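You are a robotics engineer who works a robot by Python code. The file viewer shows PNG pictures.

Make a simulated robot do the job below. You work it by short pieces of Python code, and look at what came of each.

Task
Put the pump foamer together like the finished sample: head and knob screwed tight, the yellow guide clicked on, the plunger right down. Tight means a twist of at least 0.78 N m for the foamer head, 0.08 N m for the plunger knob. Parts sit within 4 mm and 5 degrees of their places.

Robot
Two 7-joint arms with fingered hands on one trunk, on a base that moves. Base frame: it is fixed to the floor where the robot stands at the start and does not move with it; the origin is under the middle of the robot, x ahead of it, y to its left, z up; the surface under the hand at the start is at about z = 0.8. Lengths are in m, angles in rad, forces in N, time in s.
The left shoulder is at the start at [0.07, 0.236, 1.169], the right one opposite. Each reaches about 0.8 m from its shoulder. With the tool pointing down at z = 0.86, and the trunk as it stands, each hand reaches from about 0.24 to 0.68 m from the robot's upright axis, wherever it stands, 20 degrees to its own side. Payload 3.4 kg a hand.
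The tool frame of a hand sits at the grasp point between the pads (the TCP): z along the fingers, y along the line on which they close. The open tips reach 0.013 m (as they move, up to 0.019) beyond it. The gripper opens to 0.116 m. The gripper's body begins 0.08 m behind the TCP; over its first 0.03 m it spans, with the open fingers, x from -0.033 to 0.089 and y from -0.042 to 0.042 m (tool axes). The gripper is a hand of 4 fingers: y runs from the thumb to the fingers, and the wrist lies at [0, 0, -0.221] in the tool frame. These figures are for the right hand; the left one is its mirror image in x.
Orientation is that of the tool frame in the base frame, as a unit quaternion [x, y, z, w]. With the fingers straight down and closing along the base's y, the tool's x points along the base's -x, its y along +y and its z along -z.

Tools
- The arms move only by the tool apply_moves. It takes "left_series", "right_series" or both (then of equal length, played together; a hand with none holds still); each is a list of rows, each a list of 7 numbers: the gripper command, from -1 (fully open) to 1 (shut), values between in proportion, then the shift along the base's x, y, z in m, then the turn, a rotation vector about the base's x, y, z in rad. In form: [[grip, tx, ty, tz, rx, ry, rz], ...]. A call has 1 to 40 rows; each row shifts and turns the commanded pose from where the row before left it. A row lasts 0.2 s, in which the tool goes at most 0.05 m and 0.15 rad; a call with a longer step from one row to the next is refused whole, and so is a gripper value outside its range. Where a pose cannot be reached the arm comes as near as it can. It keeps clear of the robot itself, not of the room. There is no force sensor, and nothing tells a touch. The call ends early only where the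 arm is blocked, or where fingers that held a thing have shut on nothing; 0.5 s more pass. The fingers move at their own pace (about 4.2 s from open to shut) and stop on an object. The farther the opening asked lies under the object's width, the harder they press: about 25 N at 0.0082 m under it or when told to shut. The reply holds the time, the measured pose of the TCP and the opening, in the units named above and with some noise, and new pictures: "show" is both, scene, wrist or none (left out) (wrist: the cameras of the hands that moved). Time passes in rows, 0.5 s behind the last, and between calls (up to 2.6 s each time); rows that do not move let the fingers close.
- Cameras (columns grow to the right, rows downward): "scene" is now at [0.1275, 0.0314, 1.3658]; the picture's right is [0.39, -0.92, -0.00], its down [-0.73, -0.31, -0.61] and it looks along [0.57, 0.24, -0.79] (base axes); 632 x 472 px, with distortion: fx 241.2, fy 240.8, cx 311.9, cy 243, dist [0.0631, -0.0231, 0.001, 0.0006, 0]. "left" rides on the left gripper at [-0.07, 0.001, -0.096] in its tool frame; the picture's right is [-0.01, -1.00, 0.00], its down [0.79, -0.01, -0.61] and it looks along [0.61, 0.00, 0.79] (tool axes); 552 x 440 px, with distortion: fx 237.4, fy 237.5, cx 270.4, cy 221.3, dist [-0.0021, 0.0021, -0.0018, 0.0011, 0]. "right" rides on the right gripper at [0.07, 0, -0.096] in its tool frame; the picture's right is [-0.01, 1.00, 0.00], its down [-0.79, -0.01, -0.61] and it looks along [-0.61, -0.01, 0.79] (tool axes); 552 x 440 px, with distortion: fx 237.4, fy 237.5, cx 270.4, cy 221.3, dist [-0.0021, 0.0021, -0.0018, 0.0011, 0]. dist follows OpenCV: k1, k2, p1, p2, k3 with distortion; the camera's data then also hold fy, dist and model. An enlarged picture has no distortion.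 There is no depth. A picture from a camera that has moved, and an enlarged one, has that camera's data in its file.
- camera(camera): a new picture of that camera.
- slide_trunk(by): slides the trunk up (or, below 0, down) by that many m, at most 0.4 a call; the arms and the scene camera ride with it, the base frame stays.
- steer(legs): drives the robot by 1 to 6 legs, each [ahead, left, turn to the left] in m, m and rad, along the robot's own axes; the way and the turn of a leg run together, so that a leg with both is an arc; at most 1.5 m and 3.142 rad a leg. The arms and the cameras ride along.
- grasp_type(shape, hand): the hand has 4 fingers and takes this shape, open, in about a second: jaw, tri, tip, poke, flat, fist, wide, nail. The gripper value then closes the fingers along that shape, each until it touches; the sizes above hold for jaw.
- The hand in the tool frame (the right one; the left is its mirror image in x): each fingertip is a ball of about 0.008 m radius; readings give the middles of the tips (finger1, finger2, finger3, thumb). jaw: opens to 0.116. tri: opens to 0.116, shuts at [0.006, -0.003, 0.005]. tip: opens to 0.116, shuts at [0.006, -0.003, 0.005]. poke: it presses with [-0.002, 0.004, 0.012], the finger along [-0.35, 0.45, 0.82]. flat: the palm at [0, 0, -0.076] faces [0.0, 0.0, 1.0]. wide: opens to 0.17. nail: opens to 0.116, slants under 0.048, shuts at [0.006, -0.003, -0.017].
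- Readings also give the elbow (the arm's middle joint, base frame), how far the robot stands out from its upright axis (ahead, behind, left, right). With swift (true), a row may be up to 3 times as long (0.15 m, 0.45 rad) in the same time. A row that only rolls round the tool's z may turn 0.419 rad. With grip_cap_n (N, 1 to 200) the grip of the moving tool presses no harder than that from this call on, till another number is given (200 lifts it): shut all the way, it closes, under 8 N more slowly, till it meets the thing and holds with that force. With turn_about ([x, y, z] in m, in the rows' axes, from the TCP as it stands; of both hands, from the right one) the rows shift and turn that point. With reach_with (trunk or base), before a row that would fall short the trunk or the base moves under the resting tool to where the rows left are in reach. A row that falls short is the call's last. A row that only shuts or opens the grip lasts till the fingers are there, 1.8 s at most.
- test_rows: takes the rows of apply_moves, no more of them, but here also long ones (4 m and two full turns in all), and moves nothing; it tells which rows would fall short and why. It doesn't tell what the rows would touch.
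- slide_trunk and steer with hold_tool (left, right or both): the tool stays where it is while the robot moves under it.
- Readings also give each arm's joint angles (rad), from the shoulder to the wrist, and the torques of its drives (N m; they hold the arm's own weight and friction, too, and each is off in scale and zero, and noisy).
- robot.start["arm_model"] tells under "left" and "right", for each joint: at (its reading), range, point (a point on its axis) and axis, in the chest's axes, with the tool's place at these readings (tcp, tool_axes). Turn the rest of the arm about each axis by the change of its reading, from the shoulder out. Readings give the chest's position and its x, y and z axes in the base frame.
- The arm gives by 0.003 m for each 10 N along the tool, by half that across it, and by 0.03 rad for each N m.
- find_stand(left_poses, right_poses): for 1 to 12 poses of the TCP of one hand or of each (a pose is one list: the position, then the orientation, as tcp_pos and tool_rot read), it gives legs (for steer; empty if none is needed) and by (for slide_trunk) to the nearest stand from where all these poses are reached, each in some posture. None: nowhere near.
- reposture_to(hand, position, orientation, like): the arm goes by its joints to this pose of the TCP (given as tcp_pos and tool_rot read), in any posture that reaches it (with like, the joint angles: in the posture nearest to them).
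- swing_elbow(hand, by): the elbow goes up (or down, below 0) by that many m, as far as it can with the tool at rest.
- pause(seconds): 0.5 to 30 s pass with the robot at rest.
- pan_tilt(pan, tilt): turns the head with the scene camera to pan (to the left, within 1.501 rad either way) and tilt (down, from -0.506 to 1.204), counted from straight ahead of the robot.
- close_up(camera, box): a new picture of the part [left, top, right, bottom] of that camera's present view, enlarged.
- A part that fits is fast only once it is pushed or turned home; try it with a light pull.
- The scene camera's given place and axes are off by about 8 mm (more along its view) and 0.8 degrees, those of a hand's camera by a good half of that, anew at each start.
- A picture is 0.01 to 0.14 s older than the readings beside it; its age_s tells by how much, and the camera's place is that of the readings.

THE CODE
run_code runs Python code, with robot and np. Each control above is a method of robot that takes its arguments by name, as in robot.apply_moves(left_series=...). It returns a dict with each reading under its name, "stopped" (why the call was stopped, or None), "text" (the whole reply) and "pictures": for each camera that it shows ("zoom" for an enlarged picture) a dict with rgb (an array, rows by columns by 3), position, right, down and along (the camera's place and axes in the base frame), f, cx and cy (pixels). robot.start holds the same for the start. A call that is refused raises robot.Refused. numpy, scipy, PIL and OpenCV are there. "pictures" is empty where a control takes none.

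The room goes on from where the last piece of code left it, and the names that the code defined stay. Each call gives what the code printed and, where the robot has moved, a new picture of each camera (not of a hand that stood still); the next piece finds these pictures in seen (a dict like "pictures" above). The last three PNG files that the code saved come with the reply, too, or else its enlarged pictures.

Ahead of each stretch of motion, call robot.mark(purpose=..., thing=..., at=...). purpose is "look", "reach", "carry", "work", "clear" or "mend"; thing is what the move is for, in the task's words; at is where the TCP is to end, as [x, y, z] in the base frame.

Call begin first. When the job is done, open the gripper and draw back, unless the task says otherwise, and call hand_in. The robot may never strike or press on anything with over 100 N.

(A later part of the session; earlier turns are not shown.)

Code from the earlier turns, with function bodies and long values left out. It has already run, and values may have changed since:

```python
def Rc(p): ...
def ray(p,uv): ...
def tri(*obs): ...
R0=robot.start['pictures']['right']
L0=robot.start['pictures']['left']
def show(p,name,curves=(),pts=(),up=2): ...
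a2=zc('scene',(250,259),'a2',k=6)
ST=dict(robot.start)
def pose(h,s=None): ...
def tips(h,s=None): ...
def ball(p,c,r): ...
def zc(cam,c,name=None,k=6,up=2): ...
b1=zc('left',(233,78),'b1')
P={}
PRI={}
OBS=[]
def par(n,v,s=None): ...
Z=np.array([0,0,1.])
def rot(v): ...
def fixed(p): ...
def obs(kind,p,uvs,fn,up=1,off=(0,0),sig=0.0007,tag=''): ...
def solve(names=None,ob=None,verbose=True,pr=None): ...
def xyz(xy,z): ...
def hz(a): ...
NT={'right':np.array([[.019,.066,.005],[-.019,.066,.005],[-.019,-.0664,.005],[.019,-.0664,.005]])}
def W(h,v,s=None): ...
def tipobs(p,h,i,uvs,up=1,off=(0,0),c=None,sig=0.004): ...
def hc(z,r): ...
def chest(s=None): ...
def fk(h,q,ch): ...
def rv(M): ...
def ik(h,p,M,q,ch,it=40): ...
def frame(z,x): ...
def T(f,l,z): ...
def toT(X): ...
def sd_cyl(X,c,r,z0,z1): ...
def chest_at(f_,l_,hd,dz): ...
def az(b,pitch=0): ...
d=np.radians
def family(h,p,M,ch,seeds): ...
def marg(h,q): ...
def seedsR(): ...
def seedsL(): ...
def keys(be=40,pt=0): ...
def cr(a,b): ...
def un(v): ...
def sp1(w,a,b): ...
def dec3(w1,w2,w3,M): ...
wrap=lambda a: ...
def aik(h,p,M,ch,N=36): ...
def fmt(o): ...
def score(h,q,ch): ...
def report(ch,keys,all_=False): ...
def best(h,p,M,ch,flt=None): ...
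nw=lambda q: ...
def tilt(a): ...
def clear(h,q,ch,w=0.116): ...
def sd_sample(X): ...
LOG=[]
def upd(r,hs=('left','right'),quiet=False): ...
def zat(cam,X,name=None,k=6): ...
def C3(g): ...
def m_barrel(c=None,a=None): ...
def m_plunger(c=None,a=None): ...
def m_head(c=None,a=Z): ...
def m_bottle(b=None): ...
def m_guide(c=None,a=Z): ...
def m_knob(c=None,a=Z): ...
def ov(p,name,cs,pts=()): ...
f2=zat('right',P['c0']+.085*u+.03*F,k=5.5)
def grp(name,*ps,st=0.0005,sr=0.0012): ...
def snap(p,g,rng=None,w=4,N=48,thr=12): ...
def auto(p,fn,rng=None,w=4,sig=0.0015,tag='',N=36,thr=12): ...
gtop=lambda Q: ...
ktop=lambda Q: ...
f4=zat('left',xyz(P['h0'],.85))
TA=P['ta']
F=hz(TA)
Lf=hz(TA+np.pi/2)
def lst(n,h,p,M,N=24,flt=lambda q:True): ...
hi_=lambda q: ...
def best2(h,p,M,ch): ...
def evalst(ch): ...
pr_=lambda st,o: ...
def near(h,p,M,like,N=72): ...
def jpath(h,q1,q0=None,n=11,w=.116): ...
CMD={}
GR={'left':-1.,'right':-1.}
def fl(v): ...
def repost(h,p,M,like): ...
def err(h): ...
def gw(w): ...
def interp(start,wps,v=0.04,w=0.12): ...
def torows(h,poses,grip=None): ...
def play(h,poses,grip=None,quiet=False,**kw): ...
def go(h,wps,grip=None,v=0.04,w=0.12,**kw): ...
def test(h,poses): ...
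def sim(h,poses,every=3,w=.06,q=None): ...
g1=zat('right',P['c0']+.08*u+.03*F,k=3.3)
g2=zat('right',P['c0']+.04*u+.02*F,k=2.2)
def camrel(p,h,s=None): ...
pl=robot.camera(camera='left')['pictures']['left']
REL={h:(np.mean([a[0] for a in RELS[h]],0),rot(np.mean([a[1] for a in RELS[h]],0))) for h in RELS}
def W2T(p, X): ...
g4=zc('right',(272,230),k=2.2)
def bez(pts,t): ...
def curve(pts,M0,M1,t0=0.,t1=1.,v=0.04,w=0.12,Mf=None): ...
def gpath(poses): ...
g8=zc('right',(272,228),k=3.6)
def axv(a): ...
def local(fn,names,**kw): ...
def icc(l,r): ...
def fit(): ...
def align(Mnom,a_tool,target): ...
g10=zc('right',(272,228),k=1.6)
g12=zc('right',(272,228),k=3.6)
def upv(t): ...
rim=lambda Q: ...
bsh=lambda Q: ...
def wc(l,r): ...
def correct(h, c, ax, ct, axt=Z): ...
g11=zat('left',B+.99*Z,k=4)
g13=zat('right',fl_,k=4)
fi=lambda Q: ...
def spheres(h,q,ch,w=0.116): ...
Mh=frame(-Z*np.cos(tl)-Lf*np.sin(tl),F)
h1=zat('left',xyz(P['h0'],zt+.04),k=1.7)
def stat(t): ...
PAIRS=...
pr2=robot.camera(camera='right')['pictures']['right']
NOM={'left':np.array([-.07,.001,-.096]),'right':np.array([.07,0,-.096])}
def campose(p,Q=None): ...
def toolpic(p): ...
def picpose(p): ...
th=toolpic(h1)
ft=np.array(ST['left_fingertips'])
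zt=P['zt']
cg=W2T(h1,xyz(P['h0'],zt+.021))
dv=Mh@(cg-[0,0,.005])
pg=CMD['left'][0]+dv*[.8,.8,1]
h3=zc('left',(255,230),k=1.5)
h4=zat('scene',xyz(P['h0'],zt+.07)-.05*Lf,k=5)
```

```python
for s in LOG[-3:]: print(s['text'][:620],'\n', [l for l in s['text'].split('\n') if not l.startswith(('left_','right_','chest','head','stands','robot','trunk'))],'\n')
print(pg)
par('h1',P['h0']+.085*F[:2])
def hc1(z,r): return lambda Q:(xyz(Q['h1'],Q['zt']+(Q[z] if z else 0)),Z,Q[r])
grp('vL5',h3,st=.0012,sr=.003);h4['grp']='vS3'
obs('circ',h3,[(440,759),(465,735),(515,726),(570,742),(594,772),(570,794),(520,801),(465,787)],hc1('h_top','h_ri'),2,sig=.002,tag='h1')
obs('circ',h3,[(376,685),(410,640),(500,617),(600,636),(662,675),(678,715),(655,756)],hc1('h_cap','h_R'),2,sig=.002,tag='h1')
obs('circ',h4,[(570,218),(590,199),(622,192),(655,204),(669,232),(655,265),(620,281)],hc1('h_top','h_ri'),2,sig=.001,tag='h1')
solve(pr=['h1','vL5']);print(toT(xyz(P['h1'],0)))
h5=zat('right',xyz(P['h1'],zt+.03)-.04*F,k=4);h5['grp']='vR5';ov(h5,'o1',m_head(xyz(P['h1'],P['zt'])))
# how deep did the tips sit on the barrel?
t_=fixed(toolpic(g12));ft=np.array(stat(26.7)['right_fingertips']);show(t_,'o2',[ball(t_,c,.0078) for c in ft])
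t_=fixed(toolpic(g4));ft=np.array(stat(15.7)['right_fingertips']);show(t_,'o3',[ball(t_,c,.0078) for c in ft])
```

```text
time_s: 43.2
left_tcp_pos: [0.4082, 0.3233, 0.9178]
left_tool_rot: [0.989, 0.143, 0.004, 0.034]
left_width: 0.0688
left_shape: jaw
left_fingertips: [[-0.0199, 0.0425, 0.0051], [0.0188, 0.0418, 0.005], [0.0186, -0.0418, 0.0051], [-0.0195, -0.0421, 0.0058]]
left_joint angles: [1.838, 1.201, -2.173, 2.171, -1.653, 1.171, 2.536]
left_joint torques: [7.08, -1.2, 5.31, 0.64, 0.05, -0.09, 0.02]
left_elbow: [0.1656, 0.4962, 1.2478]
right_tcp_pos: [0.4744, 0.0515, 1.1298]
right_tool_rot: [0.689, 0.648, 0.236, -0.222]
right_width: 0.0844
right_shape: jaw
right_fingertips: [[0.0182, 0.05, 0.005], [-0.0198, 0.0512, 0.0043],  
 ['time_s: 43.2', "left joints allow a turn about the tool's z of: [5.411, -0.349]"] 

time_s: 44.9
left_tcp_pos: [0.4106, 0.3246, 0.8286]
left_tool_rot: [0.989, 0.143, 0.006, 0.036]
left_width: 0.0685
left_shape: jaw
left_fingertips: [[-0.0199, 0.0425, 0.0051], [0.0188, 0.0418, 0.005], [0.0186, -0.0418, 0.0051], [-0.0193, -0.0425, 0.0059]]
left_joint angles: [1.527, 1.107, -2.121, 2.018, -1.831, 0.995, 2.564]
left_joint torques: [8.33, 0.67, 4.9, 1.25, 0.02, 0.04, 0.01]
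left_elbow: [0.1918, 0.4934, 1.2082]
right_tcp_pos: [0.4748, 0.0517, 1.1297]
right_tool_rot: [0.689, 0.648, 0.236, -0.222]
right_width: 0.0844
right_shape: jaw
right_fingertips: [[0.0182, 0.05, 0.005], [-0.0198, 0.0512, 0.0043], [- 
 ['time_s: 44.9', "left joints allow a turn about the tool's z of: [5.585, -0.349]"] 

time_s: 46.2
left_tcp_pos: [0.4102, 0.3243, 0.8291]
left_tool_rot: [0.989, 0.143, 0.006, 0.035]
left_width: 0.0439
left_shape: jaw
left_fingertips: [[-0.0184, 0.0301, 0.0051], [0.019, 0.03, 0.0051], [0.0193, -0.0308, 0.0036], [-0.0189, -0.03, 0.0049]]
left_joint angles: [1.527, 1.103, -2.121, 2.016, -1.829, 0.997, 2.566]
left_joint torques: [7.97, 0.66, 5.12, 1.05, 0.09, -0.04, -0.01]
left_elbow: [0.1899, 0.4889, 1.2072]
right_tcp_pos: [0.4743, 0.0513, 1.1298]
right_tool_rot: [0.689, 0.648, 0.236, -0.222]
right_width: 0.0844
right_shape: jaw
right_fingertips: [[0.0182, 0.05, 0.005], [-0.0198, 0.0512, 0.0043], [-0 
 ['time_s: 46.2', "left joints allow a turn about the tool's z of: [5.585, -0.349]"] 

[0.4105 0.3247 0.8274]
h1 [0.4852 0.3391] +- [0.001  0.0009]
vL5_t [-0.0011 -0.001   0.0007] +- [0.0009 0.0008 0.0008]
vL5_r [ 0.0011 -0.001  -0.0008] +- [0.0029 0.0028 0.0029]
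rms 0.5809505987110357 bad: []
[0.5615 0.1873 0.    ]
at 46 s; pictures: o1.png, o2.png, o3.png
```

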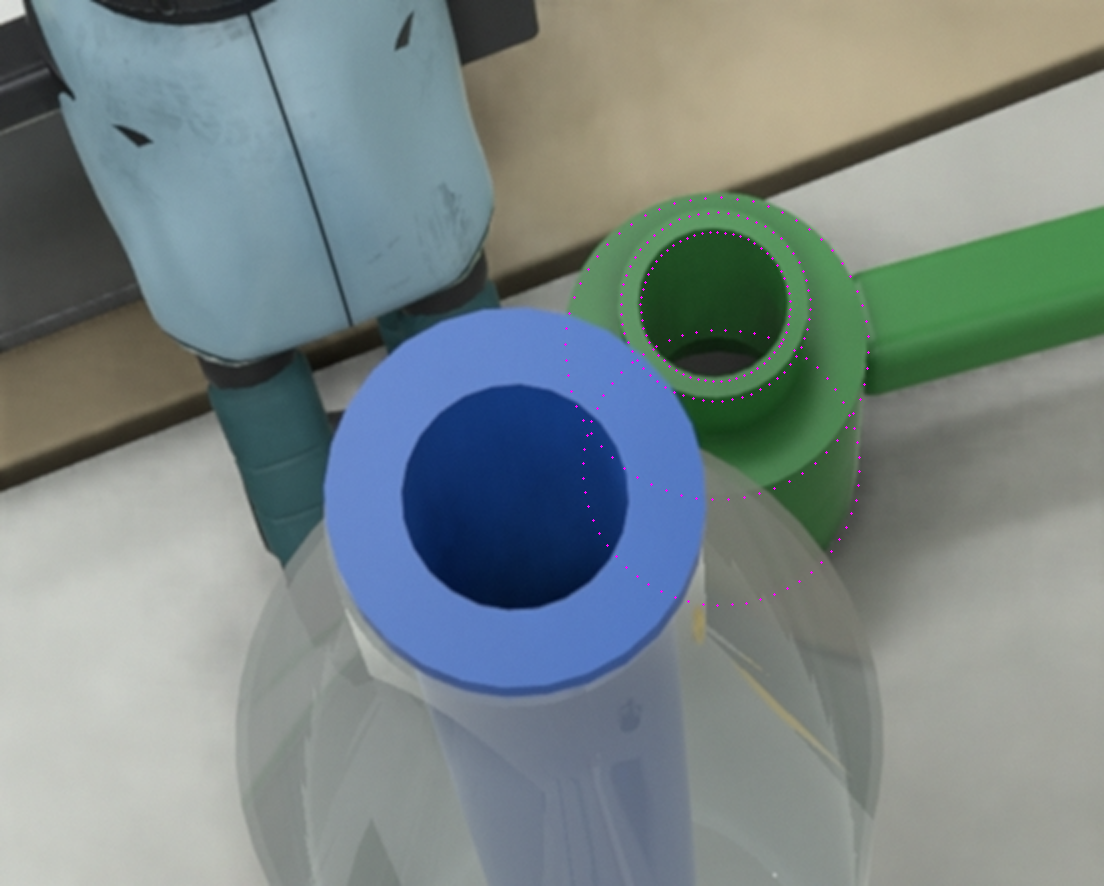

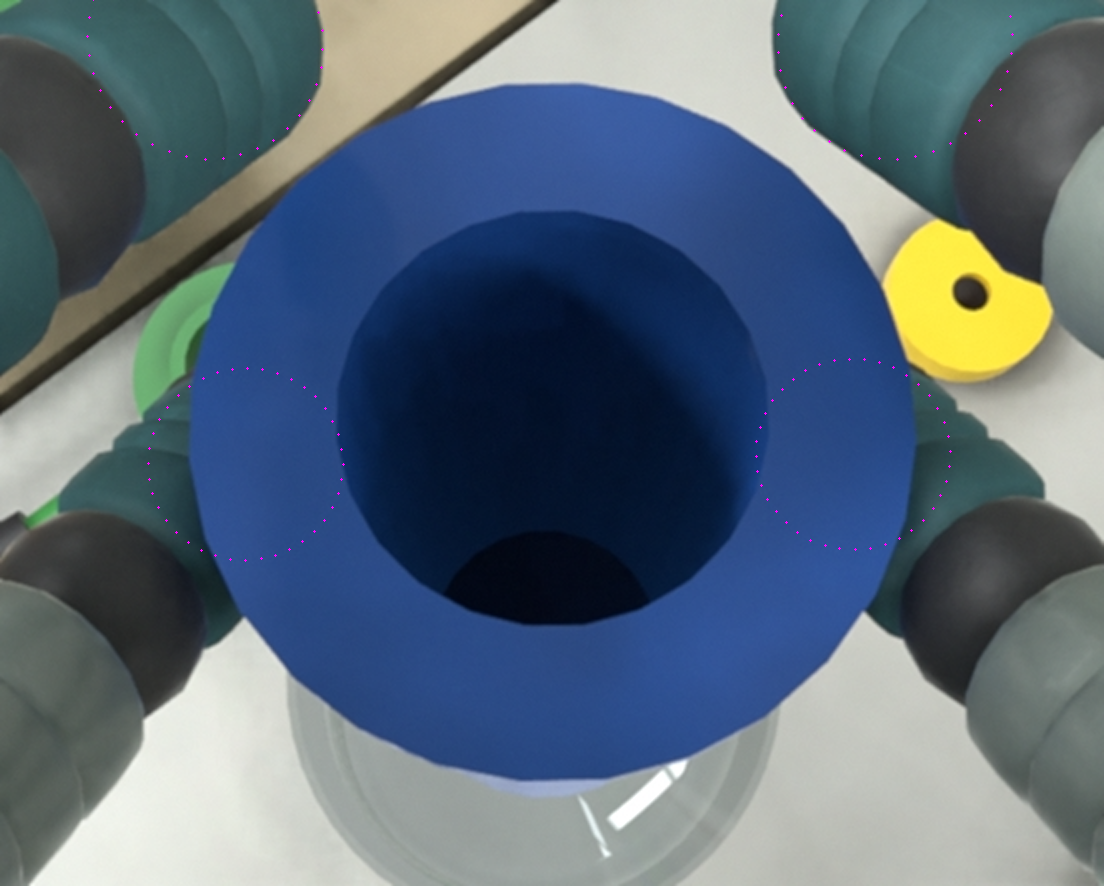

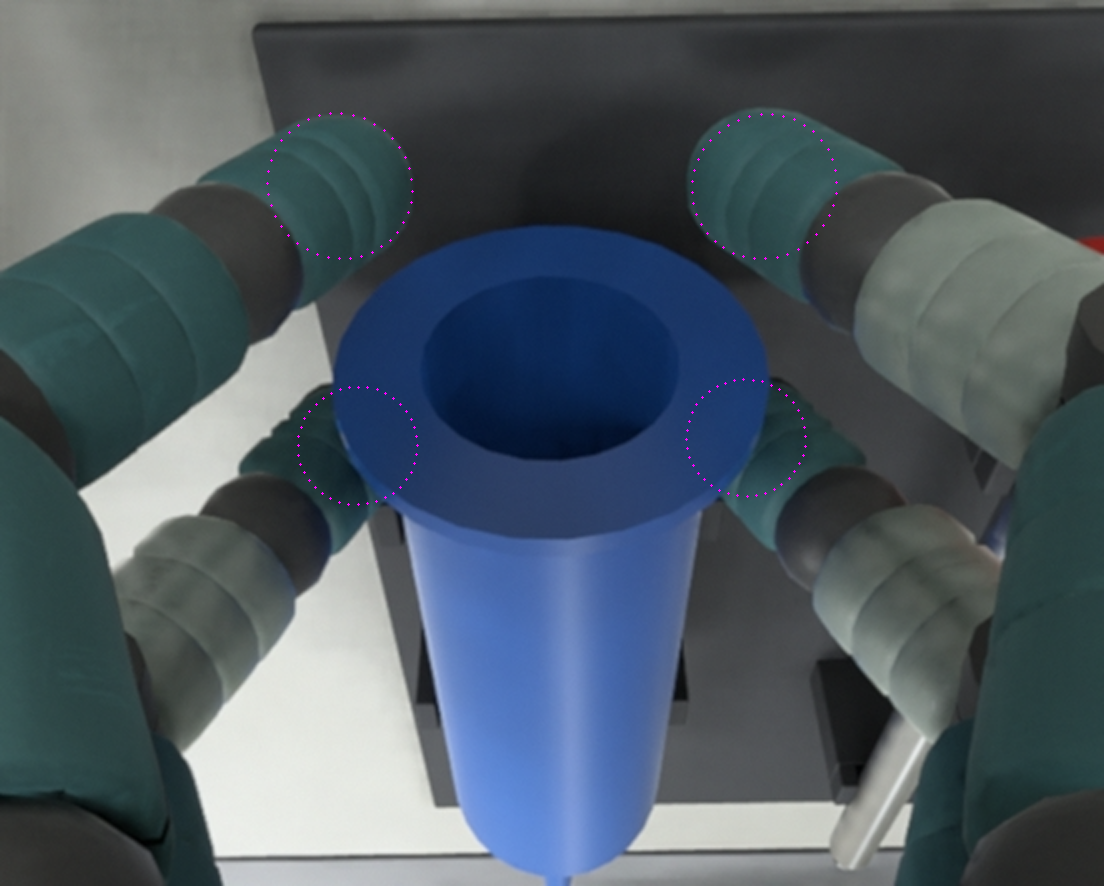

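```python
B=xyz(P['b0'],0);zt=P['zt']
par('h1_a',TA);par('n_z',.032);par('n_r',.007);par('n_L',.108)
nz=lambda Q:(xyz(Q['h1'],Q['zt']+Q['n_z'])-.06*hz(Q['h1_a']),hz(Q['h1_a']),Q['n_r'])
par('h0_a',TA);nz0=lambda Q:(xyz(Q['h0'],Q['zt']+Q['n_z'])-.06*hz(Q['h0_a']),hz(Q['h0_a']),Q['n_r'])
def fit():
    obs('cyl',h3,[(505,460),(501,570),(598,462),(585,570)],nz,2,sig=.002)
    obs('pt',h3,(571,229),lambda Q:xyz(Q['h1'],Q['zt']+Q['n_z'])-Q['n_L']*hz(Q['h1_a']),2,sig=.002)
    obs('pt',h4,(414,565),lambda Q:xyz(Q['h1'],Q['zt']+Q['n_z'])-Q['n_L']*hz(Q['h1_a']),2,sig=.001)
    obs('cyl',h1,[(513,40),(519,270),(600,40),(596,270)],nz0,2,sig=.002)
    obs('cyl',a2,[(548,570),(510,690),(622,585),(585,705)],nz0,2,sig=.001)
local(fit,['h1_a','n_z','n_r','n_L','h0_a'])
H1=xyz(P['h1'],zt);ha=hz(P['h1_a']);hl=hz(P['h1_a']+np.pi/2)
# handle size from the earlier views
H0=xyz(P['h0'],zt)
for nm,obs_ in (('top right end',[(g13,(868/2,243/2)),(h1,(524/2,777/2))]),('top left end',[(g13,(840/2,180/2)),(h1,(590/2,778/2))])):
    X,e=tri(*[(fixed(p),uv) for p,uv in obs_]);print(nm,toT(X-H0),e)
o,v=ray(fixed(g13),(800/2,320/2));X=o+v*((H0-o)@Lf-.009)/(v@Lf);print('lower edge',toT(X-H0))
Mh=frame(-Z,ha);ph=H1+.068*ha+(.030+.005)*Z
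robot.mark(purpose='mend',thing='foamer head',at=fl(ph))
p0=CMD['left'][0]
pth=curve([p0,p0+.075*Z,p0+.075*Z+.02*F,ph+.08*Z,ph+.035*Z],CMD['left'][1],Mh,.3,.9,v=.025)
sim('left',pth,2,w=.044)
ft=np.array(ST['left_fingertips']);print('tip gap to head',min((np.minimum(sd_cyl(p+ft@M.T,H1,.033,zt,zt+.04),sd_cyl(p+ft@M.T,H1,.02,zt,zt+.053))-.008).min() for p,M in pth))
play('left',pth,gw(.044))
h6=zc('left',(255,170),k=1.3);hb=[np.array([H1+s*ha+sg*.01*hl+.039*Z for s in np.linspace(.033,.102,20)]) for sg in(-1,1)]
ov(h6,'o1',m_head(H1)+hb,tips('left'))
```

```text
h1_a 0.1886 +- [0.0016]
n_z 0.0299 +- [0.0008]
n_r 0.008 +- [0.0001]
n_L 0.1074 +- [0.0004]
h0_a 0.2913 +- [0.0032]
rms 1.0427226665287772 bad: [(2, '', 1.9)]
top right end [ 0.1021 -0.0084  0.0375] [0.0007, 0.0007]
top left end [0.1034 0.0106 0.0336] [0.0006, 0.0006]
lower edge [ 0.0862 -0.009   0.023 ]
0  [0.486 0.195 0.839] [ 1.55  1.11 -2.11  2.02 -1.81  1.02  2.55] elb [0.32 0.42 1.21] sam 0.270 tab 0.096 roo 0.014 bot 0.031 bod 0.201
2  [0.499 0.194 0.881] [ 1.63  1.14 -2.06  2.05 -1.71  1.12  2.51] elb [0.32 0.42 1.22] sam 0.258 tab 0.139 roo 0.036 bot 0.043 bod 0.194
4  [0.54  0.19  0.899] [ 1.66  1.03 -2.02  1.91 -1.62  1.17  2.42] elb [0.34 0.4  1.23] sam 0.261 tab 0.157 roo 0.046 bot 0.057 bod 0.225
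6  [0.586 0.185 0.9  ] [ 1.64  0.89 -1.99  1.7  -1.56  1.19  2.31] elb [0.37 0.38 1.23] sam 0.275 tab 0.158 roo 0.059 bot 0.068 bod 0.235
8  [0.626 0.181 0.881] [ 1.58  0.74 -1.98  1.46 -1.52  1.17  2.2 ] elb [0.4  0.35 1.22] sam 0.296 tab 0.139 roo 0.064 bot 0.068 bod 0.221
9  [0.629 0.181 0.871] [ 1.55  0.72 -1.98  1.43 -1.52  1.15  2.19] elb [0.4  0.34 1.21] sam 0.297 tab 0.129 roo 0.058 bot 0.063 bod 0.219
tip gap to head 0.019867289343221253
! left joints allow a turn about the tool's z of [5.061, -0.698]
t 48.7 left p [0.553  0.3507 0.8709] T [0.6298 0.1792 0.8709] z [-0.004 -0.002 -1.   ] x [ 0.982  0.191 -0.004] w 0.0439 
   q [1.55, 0.724, -1.967, 1.428, -1.524, 1.164, 2.19] elbT [0.399 0.343 1.212] tau [11.62, 0.33, 5.51, -0.27, 0.03, -0.02, 0.01]
  err left [ 0.001  -0.0011  0.    ] [-0.0024  0.0038  0.0037] chest z 1.2296
  clr sam 0.298 tab 0.131 roo 0.058 bot 0.065 bod 0.219
at 49 s; pictures: scene, left, o1.png
```

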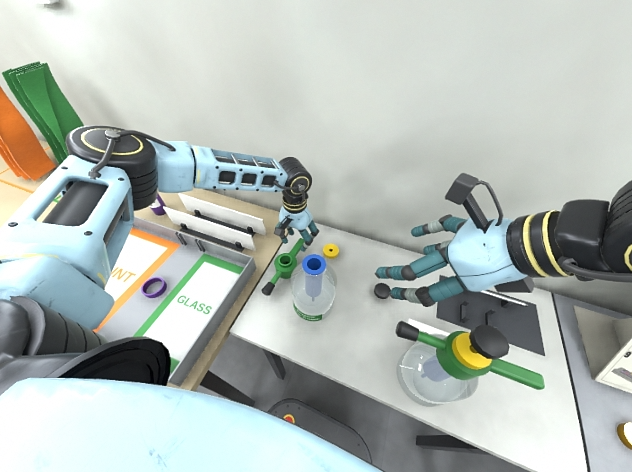

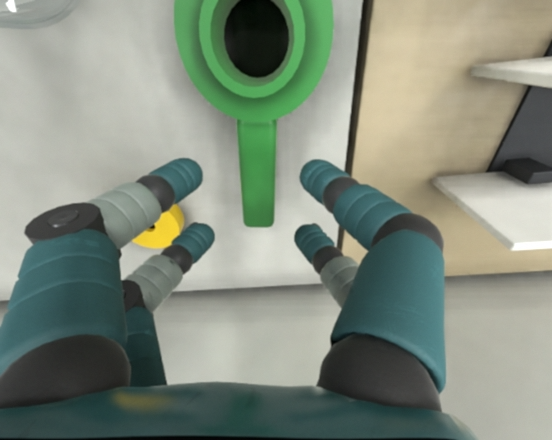

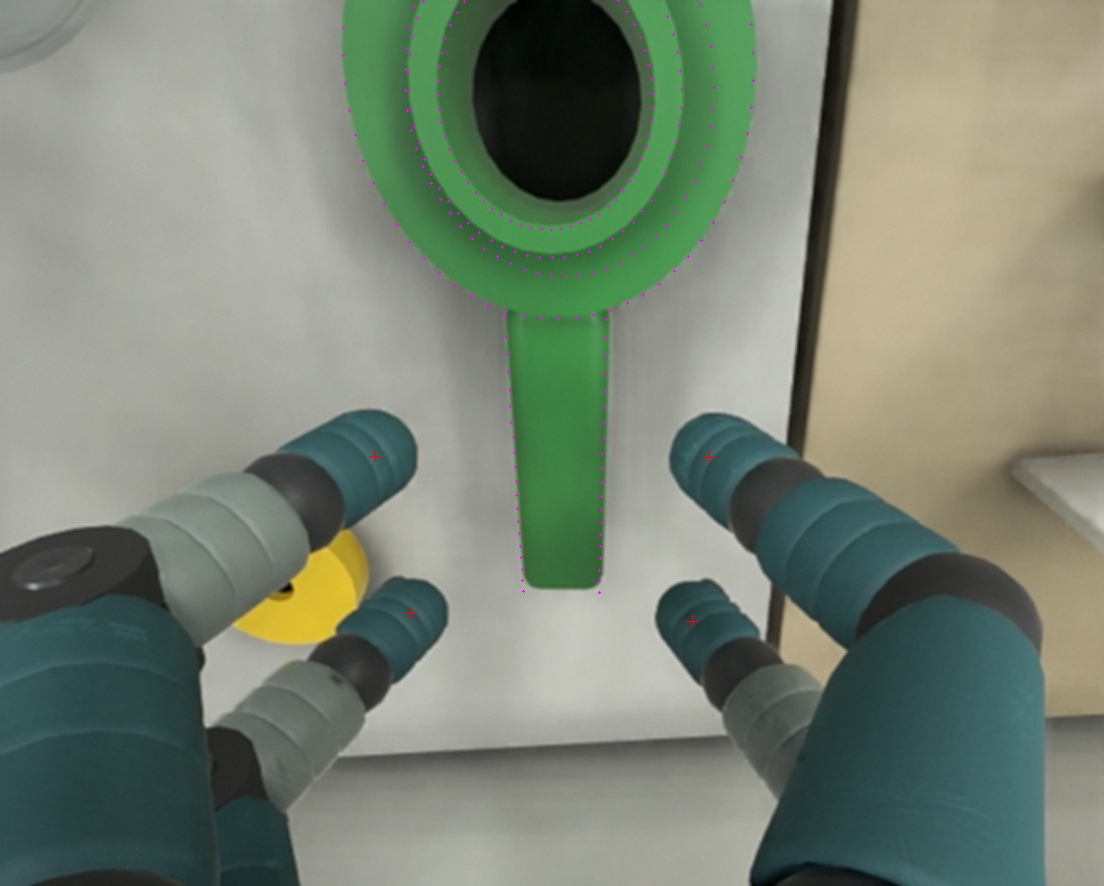

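```python
cg=W2T(h6,H1+.0675*ha+.030*Z);dv=Mh@(cg-[0,0,.005]);print(dv)
pg=CMD['left'][0]+dv
go('left',[(pg,Mh)],gw(.034),v=.012,quiet=True)
play('left',[(pg,Mh)]*2,1.0,grip_cap_n=12);print(ST['left_fingertips'])
h7=zc('left',(255,170),k=1.3);ov(h7,'o1',m_head(H1)+hb,tips('left'))
h8=zat('scene',H1+.04*Z+.02*ha,k=6);ov(h8,'o2',m_head(H1)+hb)
```

```text
[-0.0003  0.0008 -0.0364]
! left joints allow a turn about the tool's z of [5.061, -0.698]
! left joints allow a turn about the tool's z of [5.061, -0.698]
t 51.4 left p [0.5509 0.3518 0.8334] T [0.6281 0.1808 0.8334] z [-0.002 -0.002 -1.   ] x [ 0.982  0.191 -0.002] w 0.016 
   q [1.471, 0.688, -1.977, 1.361, -1.548, 1.094, 2.178] elbT [0.4   0.331 1.197] tau [12.44, 0.61, 5.67, -0.32, 0.11, 0.04, 0.01]
  err left [-0.0008 -0.0008 -0.001 ] [-0.0022  0.0018  0.0037] chest z 1.2296
  clr sam 0.302 tab 0.094 roo 0.054 bot 0.052 bod 0.214
[[-0.0182, 0.0169, 0.0047], [0.0195, 0.0182, 0.0051], [0.0185, -0.0145, 0.0044], [-0.019, -0.0147, 0.0052]]
at 51 s; pictures: scene, left, o1.png, o2.png
```

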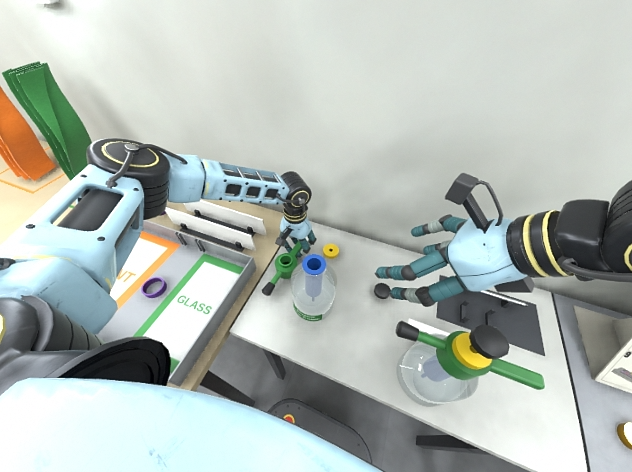

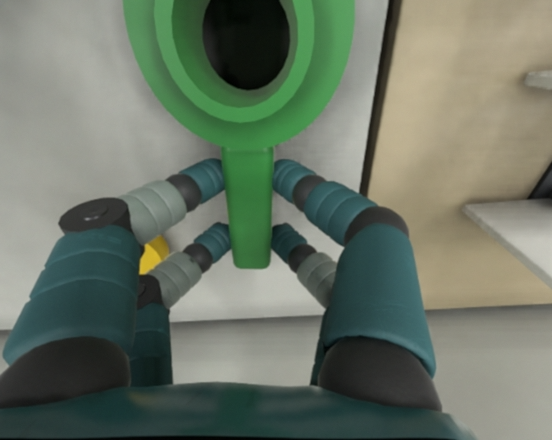

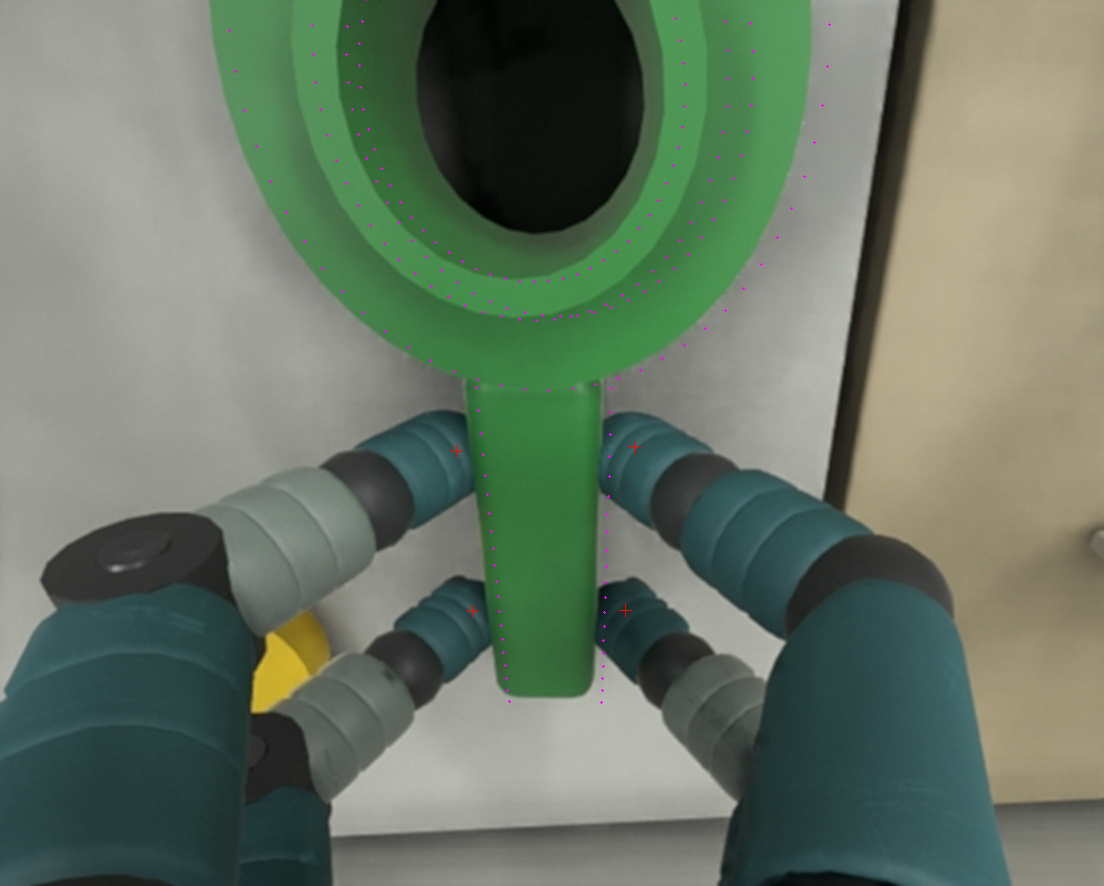

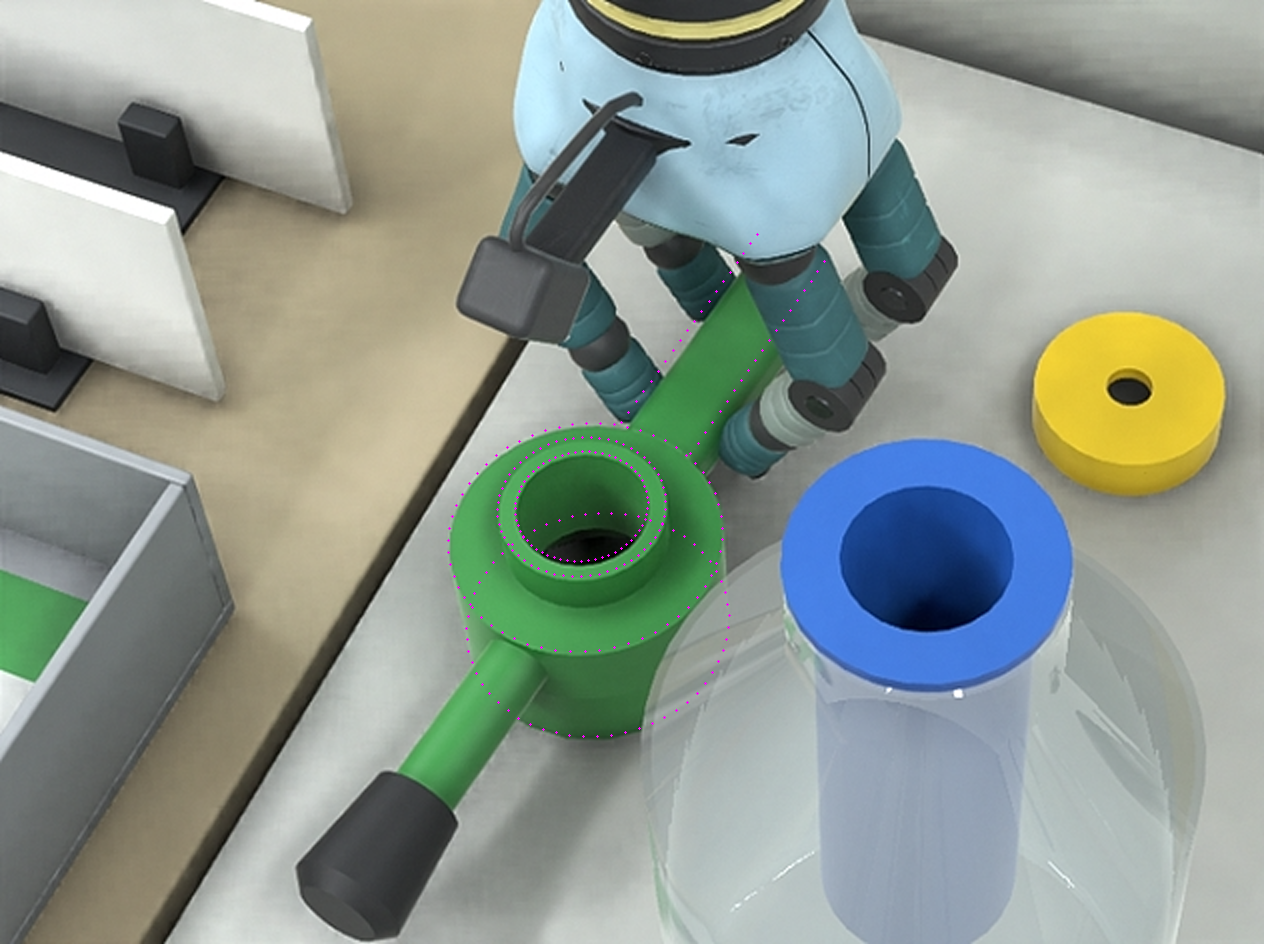

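```python
def play2(pl_,pr_,gl=None,gr=None,**kw):
    n=max(len(pl_),len(pr_));pl_=pl_+[pl_[-1]]*(n-len(pl_));pr_=pr_+[pr_[-1]]*(n-len(pr_))
    a=torows('left',pl_,gl);b=torows('right',pr_,gr)
    r=upd(robot.apply_moves(left_series=a,right_series=b,**kw))
    for h,ps,rows in(('left',pl_,a),('right',pr_,b)):
        GR[h]=rows[-1][0];CMD[h]=ps[-1] if not r['stopped'] else pose(h);err(h);print('  clr',fmt(clear(h,np.array(ST[h+'_joint angles']),chest(),ST[h+'_width'])))
    return r
def gap2(ql,qr,wl=.02,wr=.085):
    a,ra=spheres('left',ql,chest(),wl);b,rb=spheres('right',qr,chest(),wr)
    return (np.linalg.norm(a[:,None]-b[None],axis=2)-ra[:,None]-rb[None]).min()
def orbit(start,c,ang,dz=0,w=.14):
    n=int(np.ceil(abs(ang)/w));p,M=start
    return [(c+rot([0,0,ang*k/n])@(p-c)+dz*k/n*Z,rot([0,0,ang*k/n])@M) for k in range(1,n+1)]
hin=np.array([-.0675,.0015,.035])   # head's bottom centre in the tool frame
M1=frame(-Z,az(d(18)));p1=xyz(P['fl'],P['fl'][2]+.012)-M1@hin
pth=curve([pg,pg+.2*Z,pg+.27*Z,p1+.05*Z,p1],Mh,M1,.35,.95,v=.028)
Mw=frame(az(d(78),d(42)),Z);pw=T(.5,-.15,1.14)
pthr=curve([CMD['right'][0],pw],CMD['right'][1],Mw,v=.012)
qr=sim('right',pthr,9,w=.085)
q=sim('left',pth,4,w=.02)
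X=np.array([p+M@(hin+[s,0,-z]) for p,M in pth for s,z in((0,0),(-.06,.02),(-.1,.02))]);rr=np.tile([.033,.012,.012],len(pth))
print('head to bottle',np.minimum(np.maximum(np.linalg.norm(X[:,:2]-P['b0'],axis=1)-.056-rr,X[:,2]-.94),np.maximum(np.linalg.norm(X[:,:2]-P['b0'],axis=1)-.04-rr,X[:,2]-.994)).min())
for k,(p,M) in enumerate(orbit((p1-.025*Z,M1),B,-d(330))):
    q,e=ik('left',p,M,q,chest())
    if k%4==0: print(k,round(e,4),np.round(q,2),'gap',round(gap2(q,qr),3),fmt(clear('left',q,chest(),.02)))
robot.mark(purpose='carry',thing='foamer head',at=fl(p1-.025*Z))
play2(pth,pthr);print(ST['left_fingertips'])
Hc=W('left',hin);Ha=-pose('left')[1][:,2]
i1=zat('scene',Hc+.01*Z,k=6);ov(i1,'o1',m_head(Hc,Ha)+m_barrel(P['fl'],-Z)[:2])
i2=zat('right',Hc+.01*Z,k=3.3);ov(i2,'o2',m_head(Hc,Ha)+m_barrel(P['fl'],-Z)[:2])
i3=zc('left',(255,100),k=1.8);ov(i3,'o3',m_head(Hc,Ha)+m_barrel(P['fl'],-Z)[:2])
```

```text
0  [ 0.472 -0.09   1.131] [ 2.42  0.91 -2.14  2.34 -1.11  0.68 -1.59] elb [ 0.3  -0.49  1.36] sam 0.078 tab 0.355 roo 0.255 bot 0.249 bod 0.128
7  [ 0.5  -0.15  1.14] [ 2.24  1.23 -2.09  2.23 -0.87  0.8  -2.2 ] elb [ 0.26 -0.54  1.29] sam 0.059 tab 0.348 roo 0.228 bot 0.299 bod 0.190
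0  [0.629 0.181 0.848] [ 1.5   0.7  -1.97  1.38 -1.54  1.12  2.18] elb [0.4  0.34 1.2 ] sam 0.300 tab 0.106 roo 0.054 bot 0.055 bod 0.216
4  [0.627 0.179 0.96 ] [ 1.71  0.79 -1.91  1.54 -1.46  1.34  2.21] elb [0.39 0.36 1.25] sam 0.291 tab 0.218 roo 0.096 bot 0.101 bod 0.225
8  [0.606 0.154 1.064] [ 1.89  0.8  -1.82  1.64 -1.35  1.54  2.39] elb [0.38 0.36 1.29] sam 0.278 tab 0.322 roo 0.117 bot 0.161 bod 0.222
12  [0.557 0.096 1.041] [ 1.89  0.75 -1.85  1.85 -1.36  1.45  2.96] elb [0.39 0.35 1.29] sam 0.204 tab 0.299 roo 0.168 bot 0.111 bod 0.205
head to bottle 0.011777090579915273
0 0.0 [ 1.84  0.71 -1.87  1.83 -1.4   1.41  2.84] gap 0.168 sam 0.188 tab 0.274 roo 0.164 bot 0.087 bod 0.205
4 0.0002 [ 1.81  0.61 -1.83  1.79 -1.4   1.41  2.37] gap 0.146 sam 0.155 tab 0.274 roo 0.169 bot 0.087 bod 0.198
8 0.0001 [ 1.79  0.54 -1.79  1.83 -1.41  1.42  1.93] gap 0.104 sam 0.121 tab 0.274 roo 0.198 bot 0.087 bod 0.188
12 0.0001 [ 1.78  0.53 -1.77  1.94 -1.43  1.43  1.5 ] gap 0.075 sam 0.098 tab 0.274 roo 0.233 bot 0.087 bod 0.174
16 0.0001 [ 1.78  0.58 -1.75  2.1  -1.45  1.43  1.06] gap 0.071 sam 0.094 tab 0.274 roo 0.265 bot 0.087 bod 0.156
20 0.0002 [ 1.78  0.69 -1.74  2.25 -1.47  1.45  0.56] gap 0.111 sam 0.098 tab 0.274 roo 0.245 bot 0.087 bod 0.137
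24 0.0 [ 1.78  0.85 -1.74  2.36 -1.48  1.47 -0.03] gap 0.147 sam 0.132 tab 0.274 roo 0.222 bot 0.087 bod 0.117
28 0.0 [ 1.78  1.   -1.75  2.38 -1.5   1.49 -0.71] gap 0.165 sam 0.162 tab 0.274 roo 0.191 bot 0.087 bod 0.132
32 0.0002 [ 1.77  1.07 -1.75  2.31 -1.5   1.51 -1.4 ] gap 0.163 sam 0.196 tab 0.274 roo 0.173 bot 0.087 bod 0.160
36 0.0001 [ 1.75  1.04 -1.74  2.17 -1.5   1.51 -2.05] gap 0.163 sam 0.196 tab 0.274 roo 0.171 bot 0.087 bod 0.187
40 0.0 [ 1.73  0.93 -1.73  2.01 -1.5   1.51 -2.65] gap 0.165 sam 0.197 tab 0.274 roo 0.174 bot 0.087 bod 0.204
! left joints allow a turn about the tool's z of [5.934, 0.0]
! right joints allow a turn about the tool's z of [5.411, -0.873]
t 55.4 left p [0.5081 0.2513 1.0417] T [0.5586 0.0966 1.0417] z [ 0.002  0.001 -1.   ] x [0.825 0.566 0.002] w 0.0161 
   q [1.906, 0.761, -1.854, 1.861, -1.356, 1.456, 2.953] elbT [0.384 0.35  1.291] tau [10.99, -0.49, 6.48, -1.19, 0.15, 0.01, 0.0]
t 55.4 right p [ 0.5225 -0.0006  1.1389] T [ 0.5008 -0.149   1.1389] z [-0.059  0.739 -0.671] x [-0.054  0.669  0.741] w 0.0844 
   q [2.227, 1.227, -2.063, 2.239, -0.892, 0.808, -2.178] elbT [ 0.261 -0.538  1.288] tau [7.63, -2.35, 4.66, -0.61, 0.09, -0.65, -0.12]
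  err left [0.0012 0.0009 0.0009] [ 0.0006 -0.0019 -0.0011] chest z 1.2295
  clr sam 0.207 tab 0.302 roo 0.170 bot 0.114 bod 0.205
  err right [ 0.0005  0.0012 -0.0011] [-0.0029 -0.0003  0.0018] chest z 1.2295
  clr sam 0.059 tab 0.349 roo 0.231 bot 0.298 bod 0.187
[[-0.0182, 0.0169, 0.0047], [0.0191, 0.0168, 0.0046], [0.0185, -0.0145, 0.0044], [-0.019, -0.0147, 0.0052]]
at 55 s; pictures: scene, right, left, o1.png, o2.png, o3.png
```

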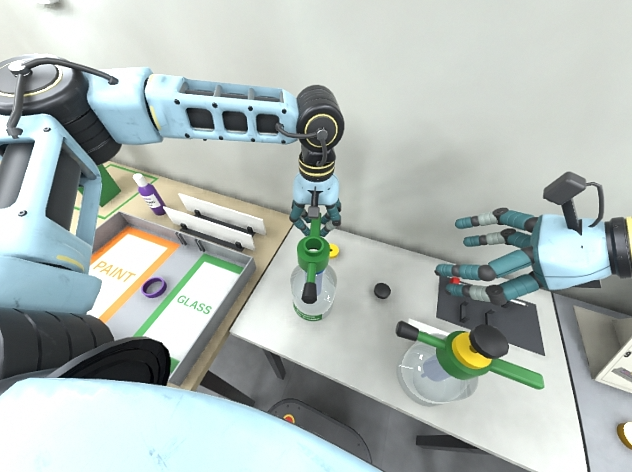

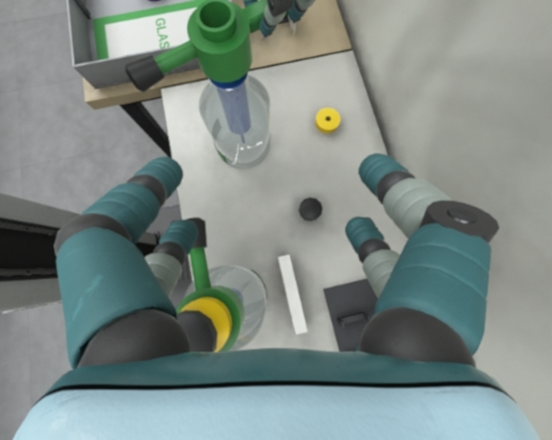

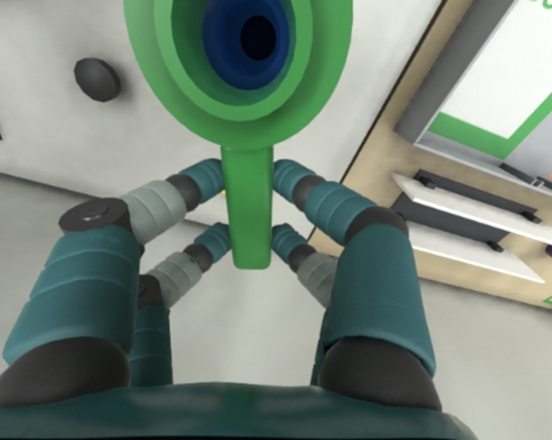

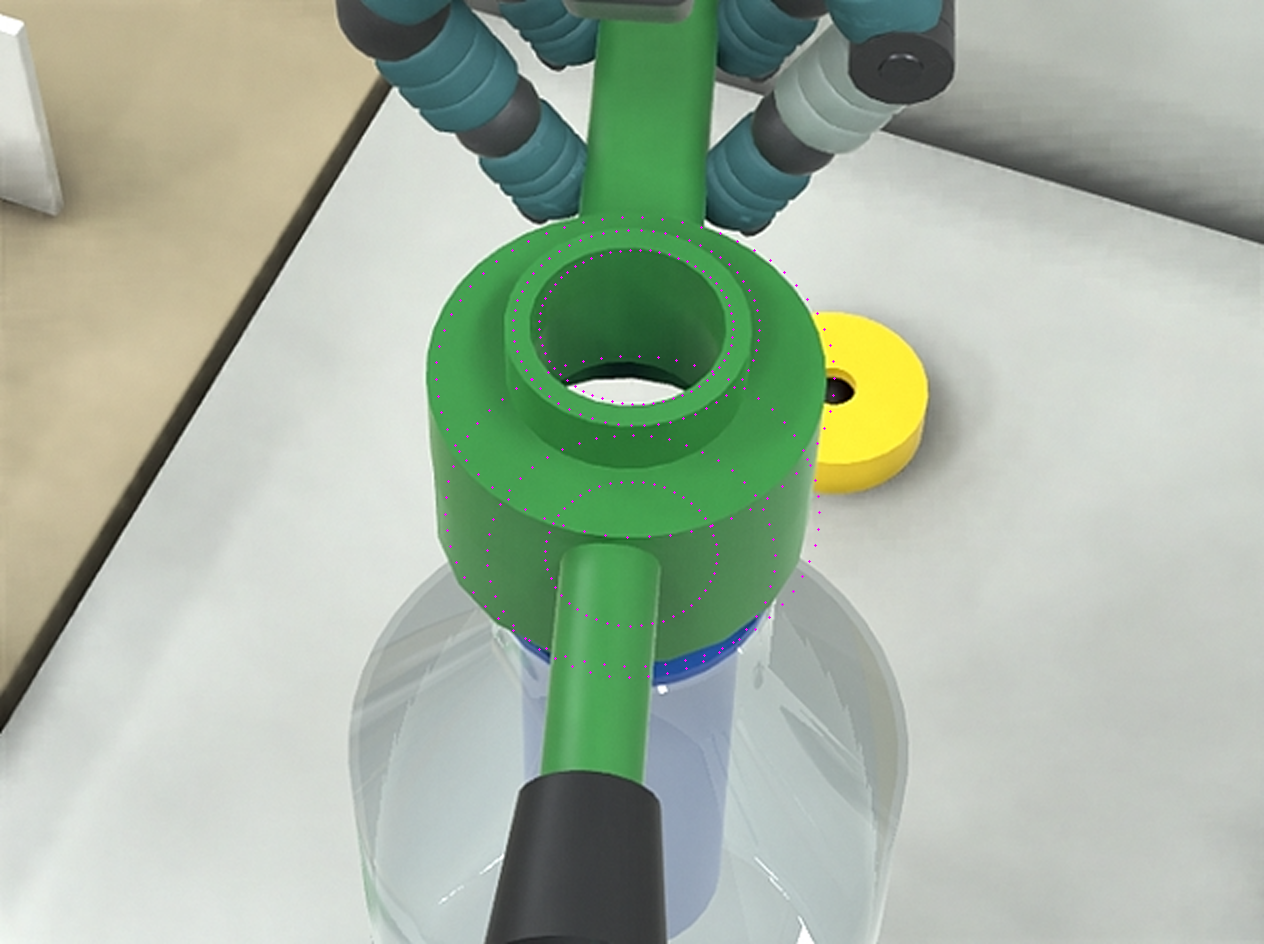

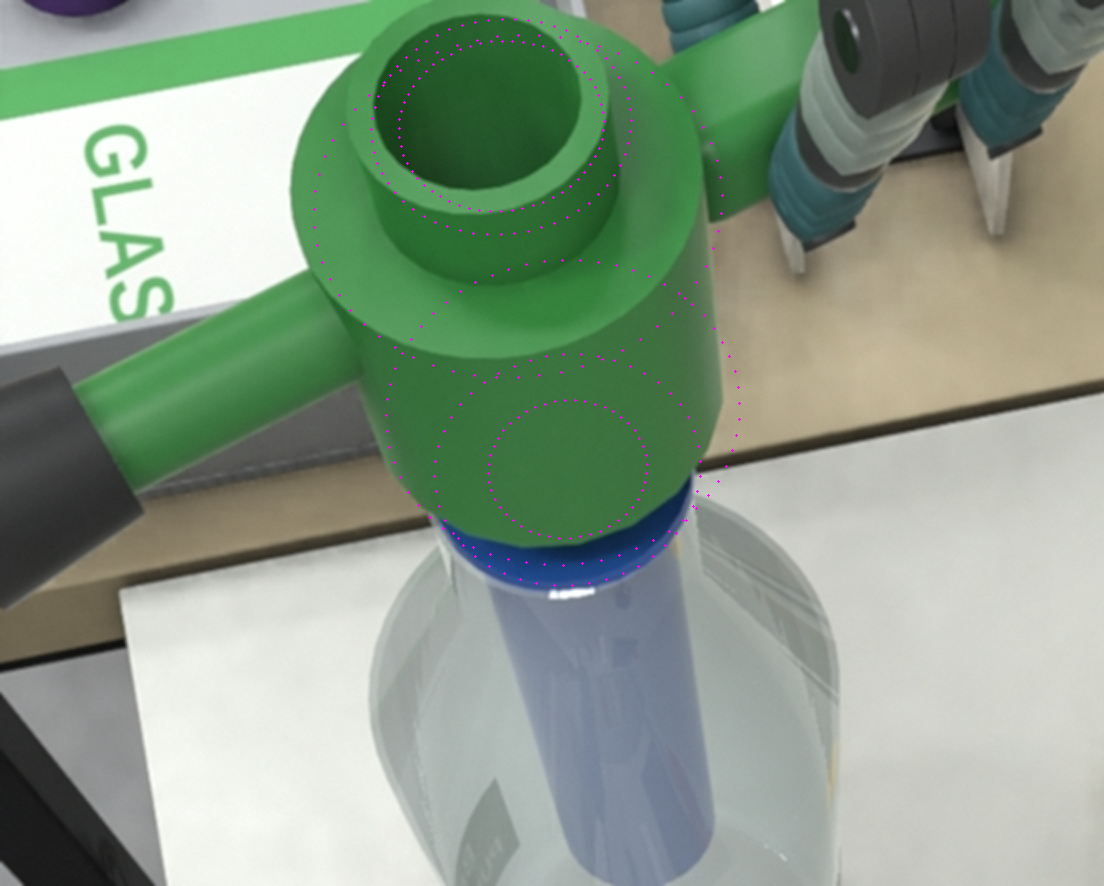

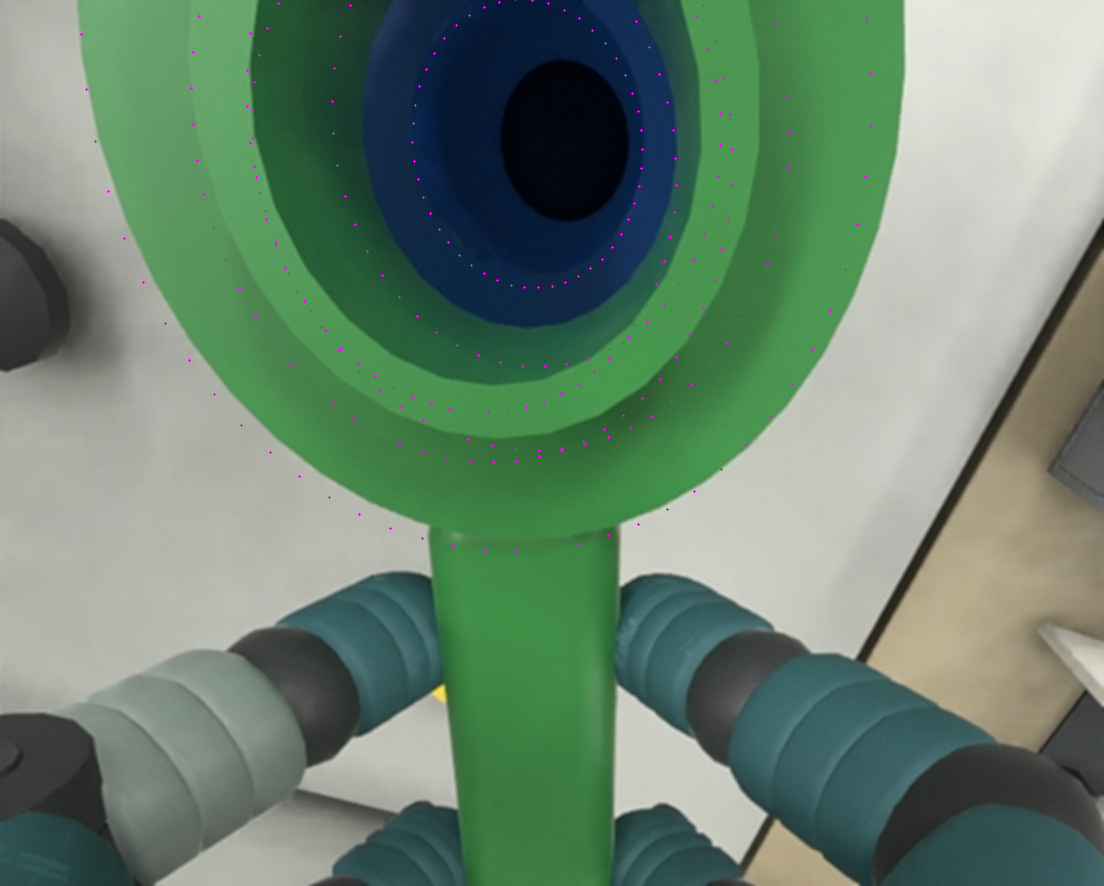

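```python
grp('vS6',i1,st=.0005,sr=.001);grp('vR6',i2,st=.0012,sr=.003);grp('vL6',i3,st=.0012,sr=.003)
par('w2_c',Hc);par('w2_t',[0,0]);par('h_in',.02)
def whc(n):
    return lambda z,r:(lambda Q:(Q[n+'_c']+(Q[z] if z else 0)*upv(Q[n+'_t']),upv(Q[n+'_t']),Q[r]))
w2=whc('w2')
obs('circ',i1,[(530,325),(552,274),(590,253),(628,247),(690,263),(726,325),(705,376),(665,400),(628,406),(570,390)],w2('h_top','h_ri'),2,sig=.001,tag='w2')
obs('circ',i1,[(426,370),(445,300),(500,245),(755,245),(808,300),(826,370),(780,478),(700,525),(628,537),(550,523),(475,478)],w2('h_cap','h_R'),2,sig=.001,tag='w2')
obs('circ',i1,[(439,526),(456,576),(490,617),(540,648),(660,664),(718,647),(767,614),(799,570)],w2(None,'h_R'),2,sig=.001,tag='w2')
obs('circ',i2,[(374,108),(395,52),(440,22),(485,14),(550,35),(581,95),(560,150),(520,180),(470,189),(405,165)],w2('h_top','h_ri'),2,sig=.0015,tag='w2')
obs('circ',i2,[(291,195),(305,125),(345,70),(650,50),(702,170),(665,275),(580,340),(480,358),(380,332),(315,270)],w2('h_cap','h_R'),2,sig=.0015,tag='w2')
obs('circ',i2,[(420,502),(468,534),(523,548),(581,545),(634,525),(679,490),(708,447)],w2(None,'h_R'),2,sig=.0015,tag='w2')
obs('circ',i2,[(450,540),(500,574),(565,586),(630,570),(680,525)],lambda Q:(Q['fl']-.003*Z,Z,Q['c_Rf']),2,sig=.0015,tag='fl')
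obs('circ',i2,[(370,700),(395,612),(425,570),(760,527),(820,600),(840,680)],bsh,2,sig=.0015,tag='bsh')
obs('circ',i3,[(251,70),(275,215),(340,318),(410,367),(495,385),(590,357),(660,280),(701,140),(683,5)],w2('h_top','h_ri'),2,sig=.002,tag='w2')
obs('circ',i3,[(364,130),(385,232),(440,300),(525,328),(610,298),(660,230),(676,150),(655,30),(390,10)],w2('h_in','h_ri'),2,sig=.002,tag='w2')
obs('circ',i3,[(80,10),(120,200),(210,370),(320,470),(410,518),(640,514),(750,442),(850,300),(904,70)],w2('h_cap','h_R'),2,sig=.002,tag='w2')
obs('circ',i3,[(501,138),(520,80),(563,59),(610,85),(629,142),(610,200),(567,221),(520,197)],lambda Q:(Q['fl']-Q['c_D']*Z,Z,Q['c_ri']),2,sig=.003,tag='bore')
auto(i1,bsh,[(135,185),(-5,45)],w=3,tag='bsh',N=48,thr=8)
solve(pr=['zt','fl','b0','w2','h_in','vS6','vR6','vL6'])
B=xyz(P['b0'],0);zt=P['zt']
hin=W2T(i3,P['w2_c']);hax=W2T(i3,P['w2_c']+upv(P['w2_t']))-hin;print('in hand',hin,hax,'true-cmd',picpose(i3)[0]-CMD['left'][0])
```

```text
bsh 15; zt 0.8007 +- [0.001]
b0 [0.4512 0.2098] +- [0.0008 0.0008]
fl [0.4519 0.211  0.9944] +- [0.0008 0.0008 0.0009]
vS6_t [ 0.0002  0.0001 -0.0001] +- [0.0004 0.0004 0.0005]
vS6_r [ 0.0003 -0.0002 -0.    ] +- [0.0008 0.0008 0.0009]
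vR6_t [ 0.0006 -0.0008 -0.    ] +- [0.0009 0.0009 0.0009]
vR6_r [ 0.0001 -0.0006 -0.0005] +- [0.0023 0.0023 0.0027]
vL6_t [0.0009 0.0003 0.0004] +- [0.0006 0.0007 0.0007]
vL6_r [-0.0002 -0.0008  0.0001] +- [0.0023 0.0022 0.003 ]
w2_c [0.4518 0.2127 1.0093] +- [0.0008 0.0008 0.001 ]
w2_t [-0.0114 -0.0202] +- [0.0042 0.0039]
h_in 0.021 +- [0.0007]
rms 0.5943681054750233 bad: []
in hand [-0.0675  0.0005  0.0346] [-0.0185  0.0132 -0.9997] true-cmd [0.0002 0.001  0.0033]
at 55 s; pictures: none, as the robot has not moved
```

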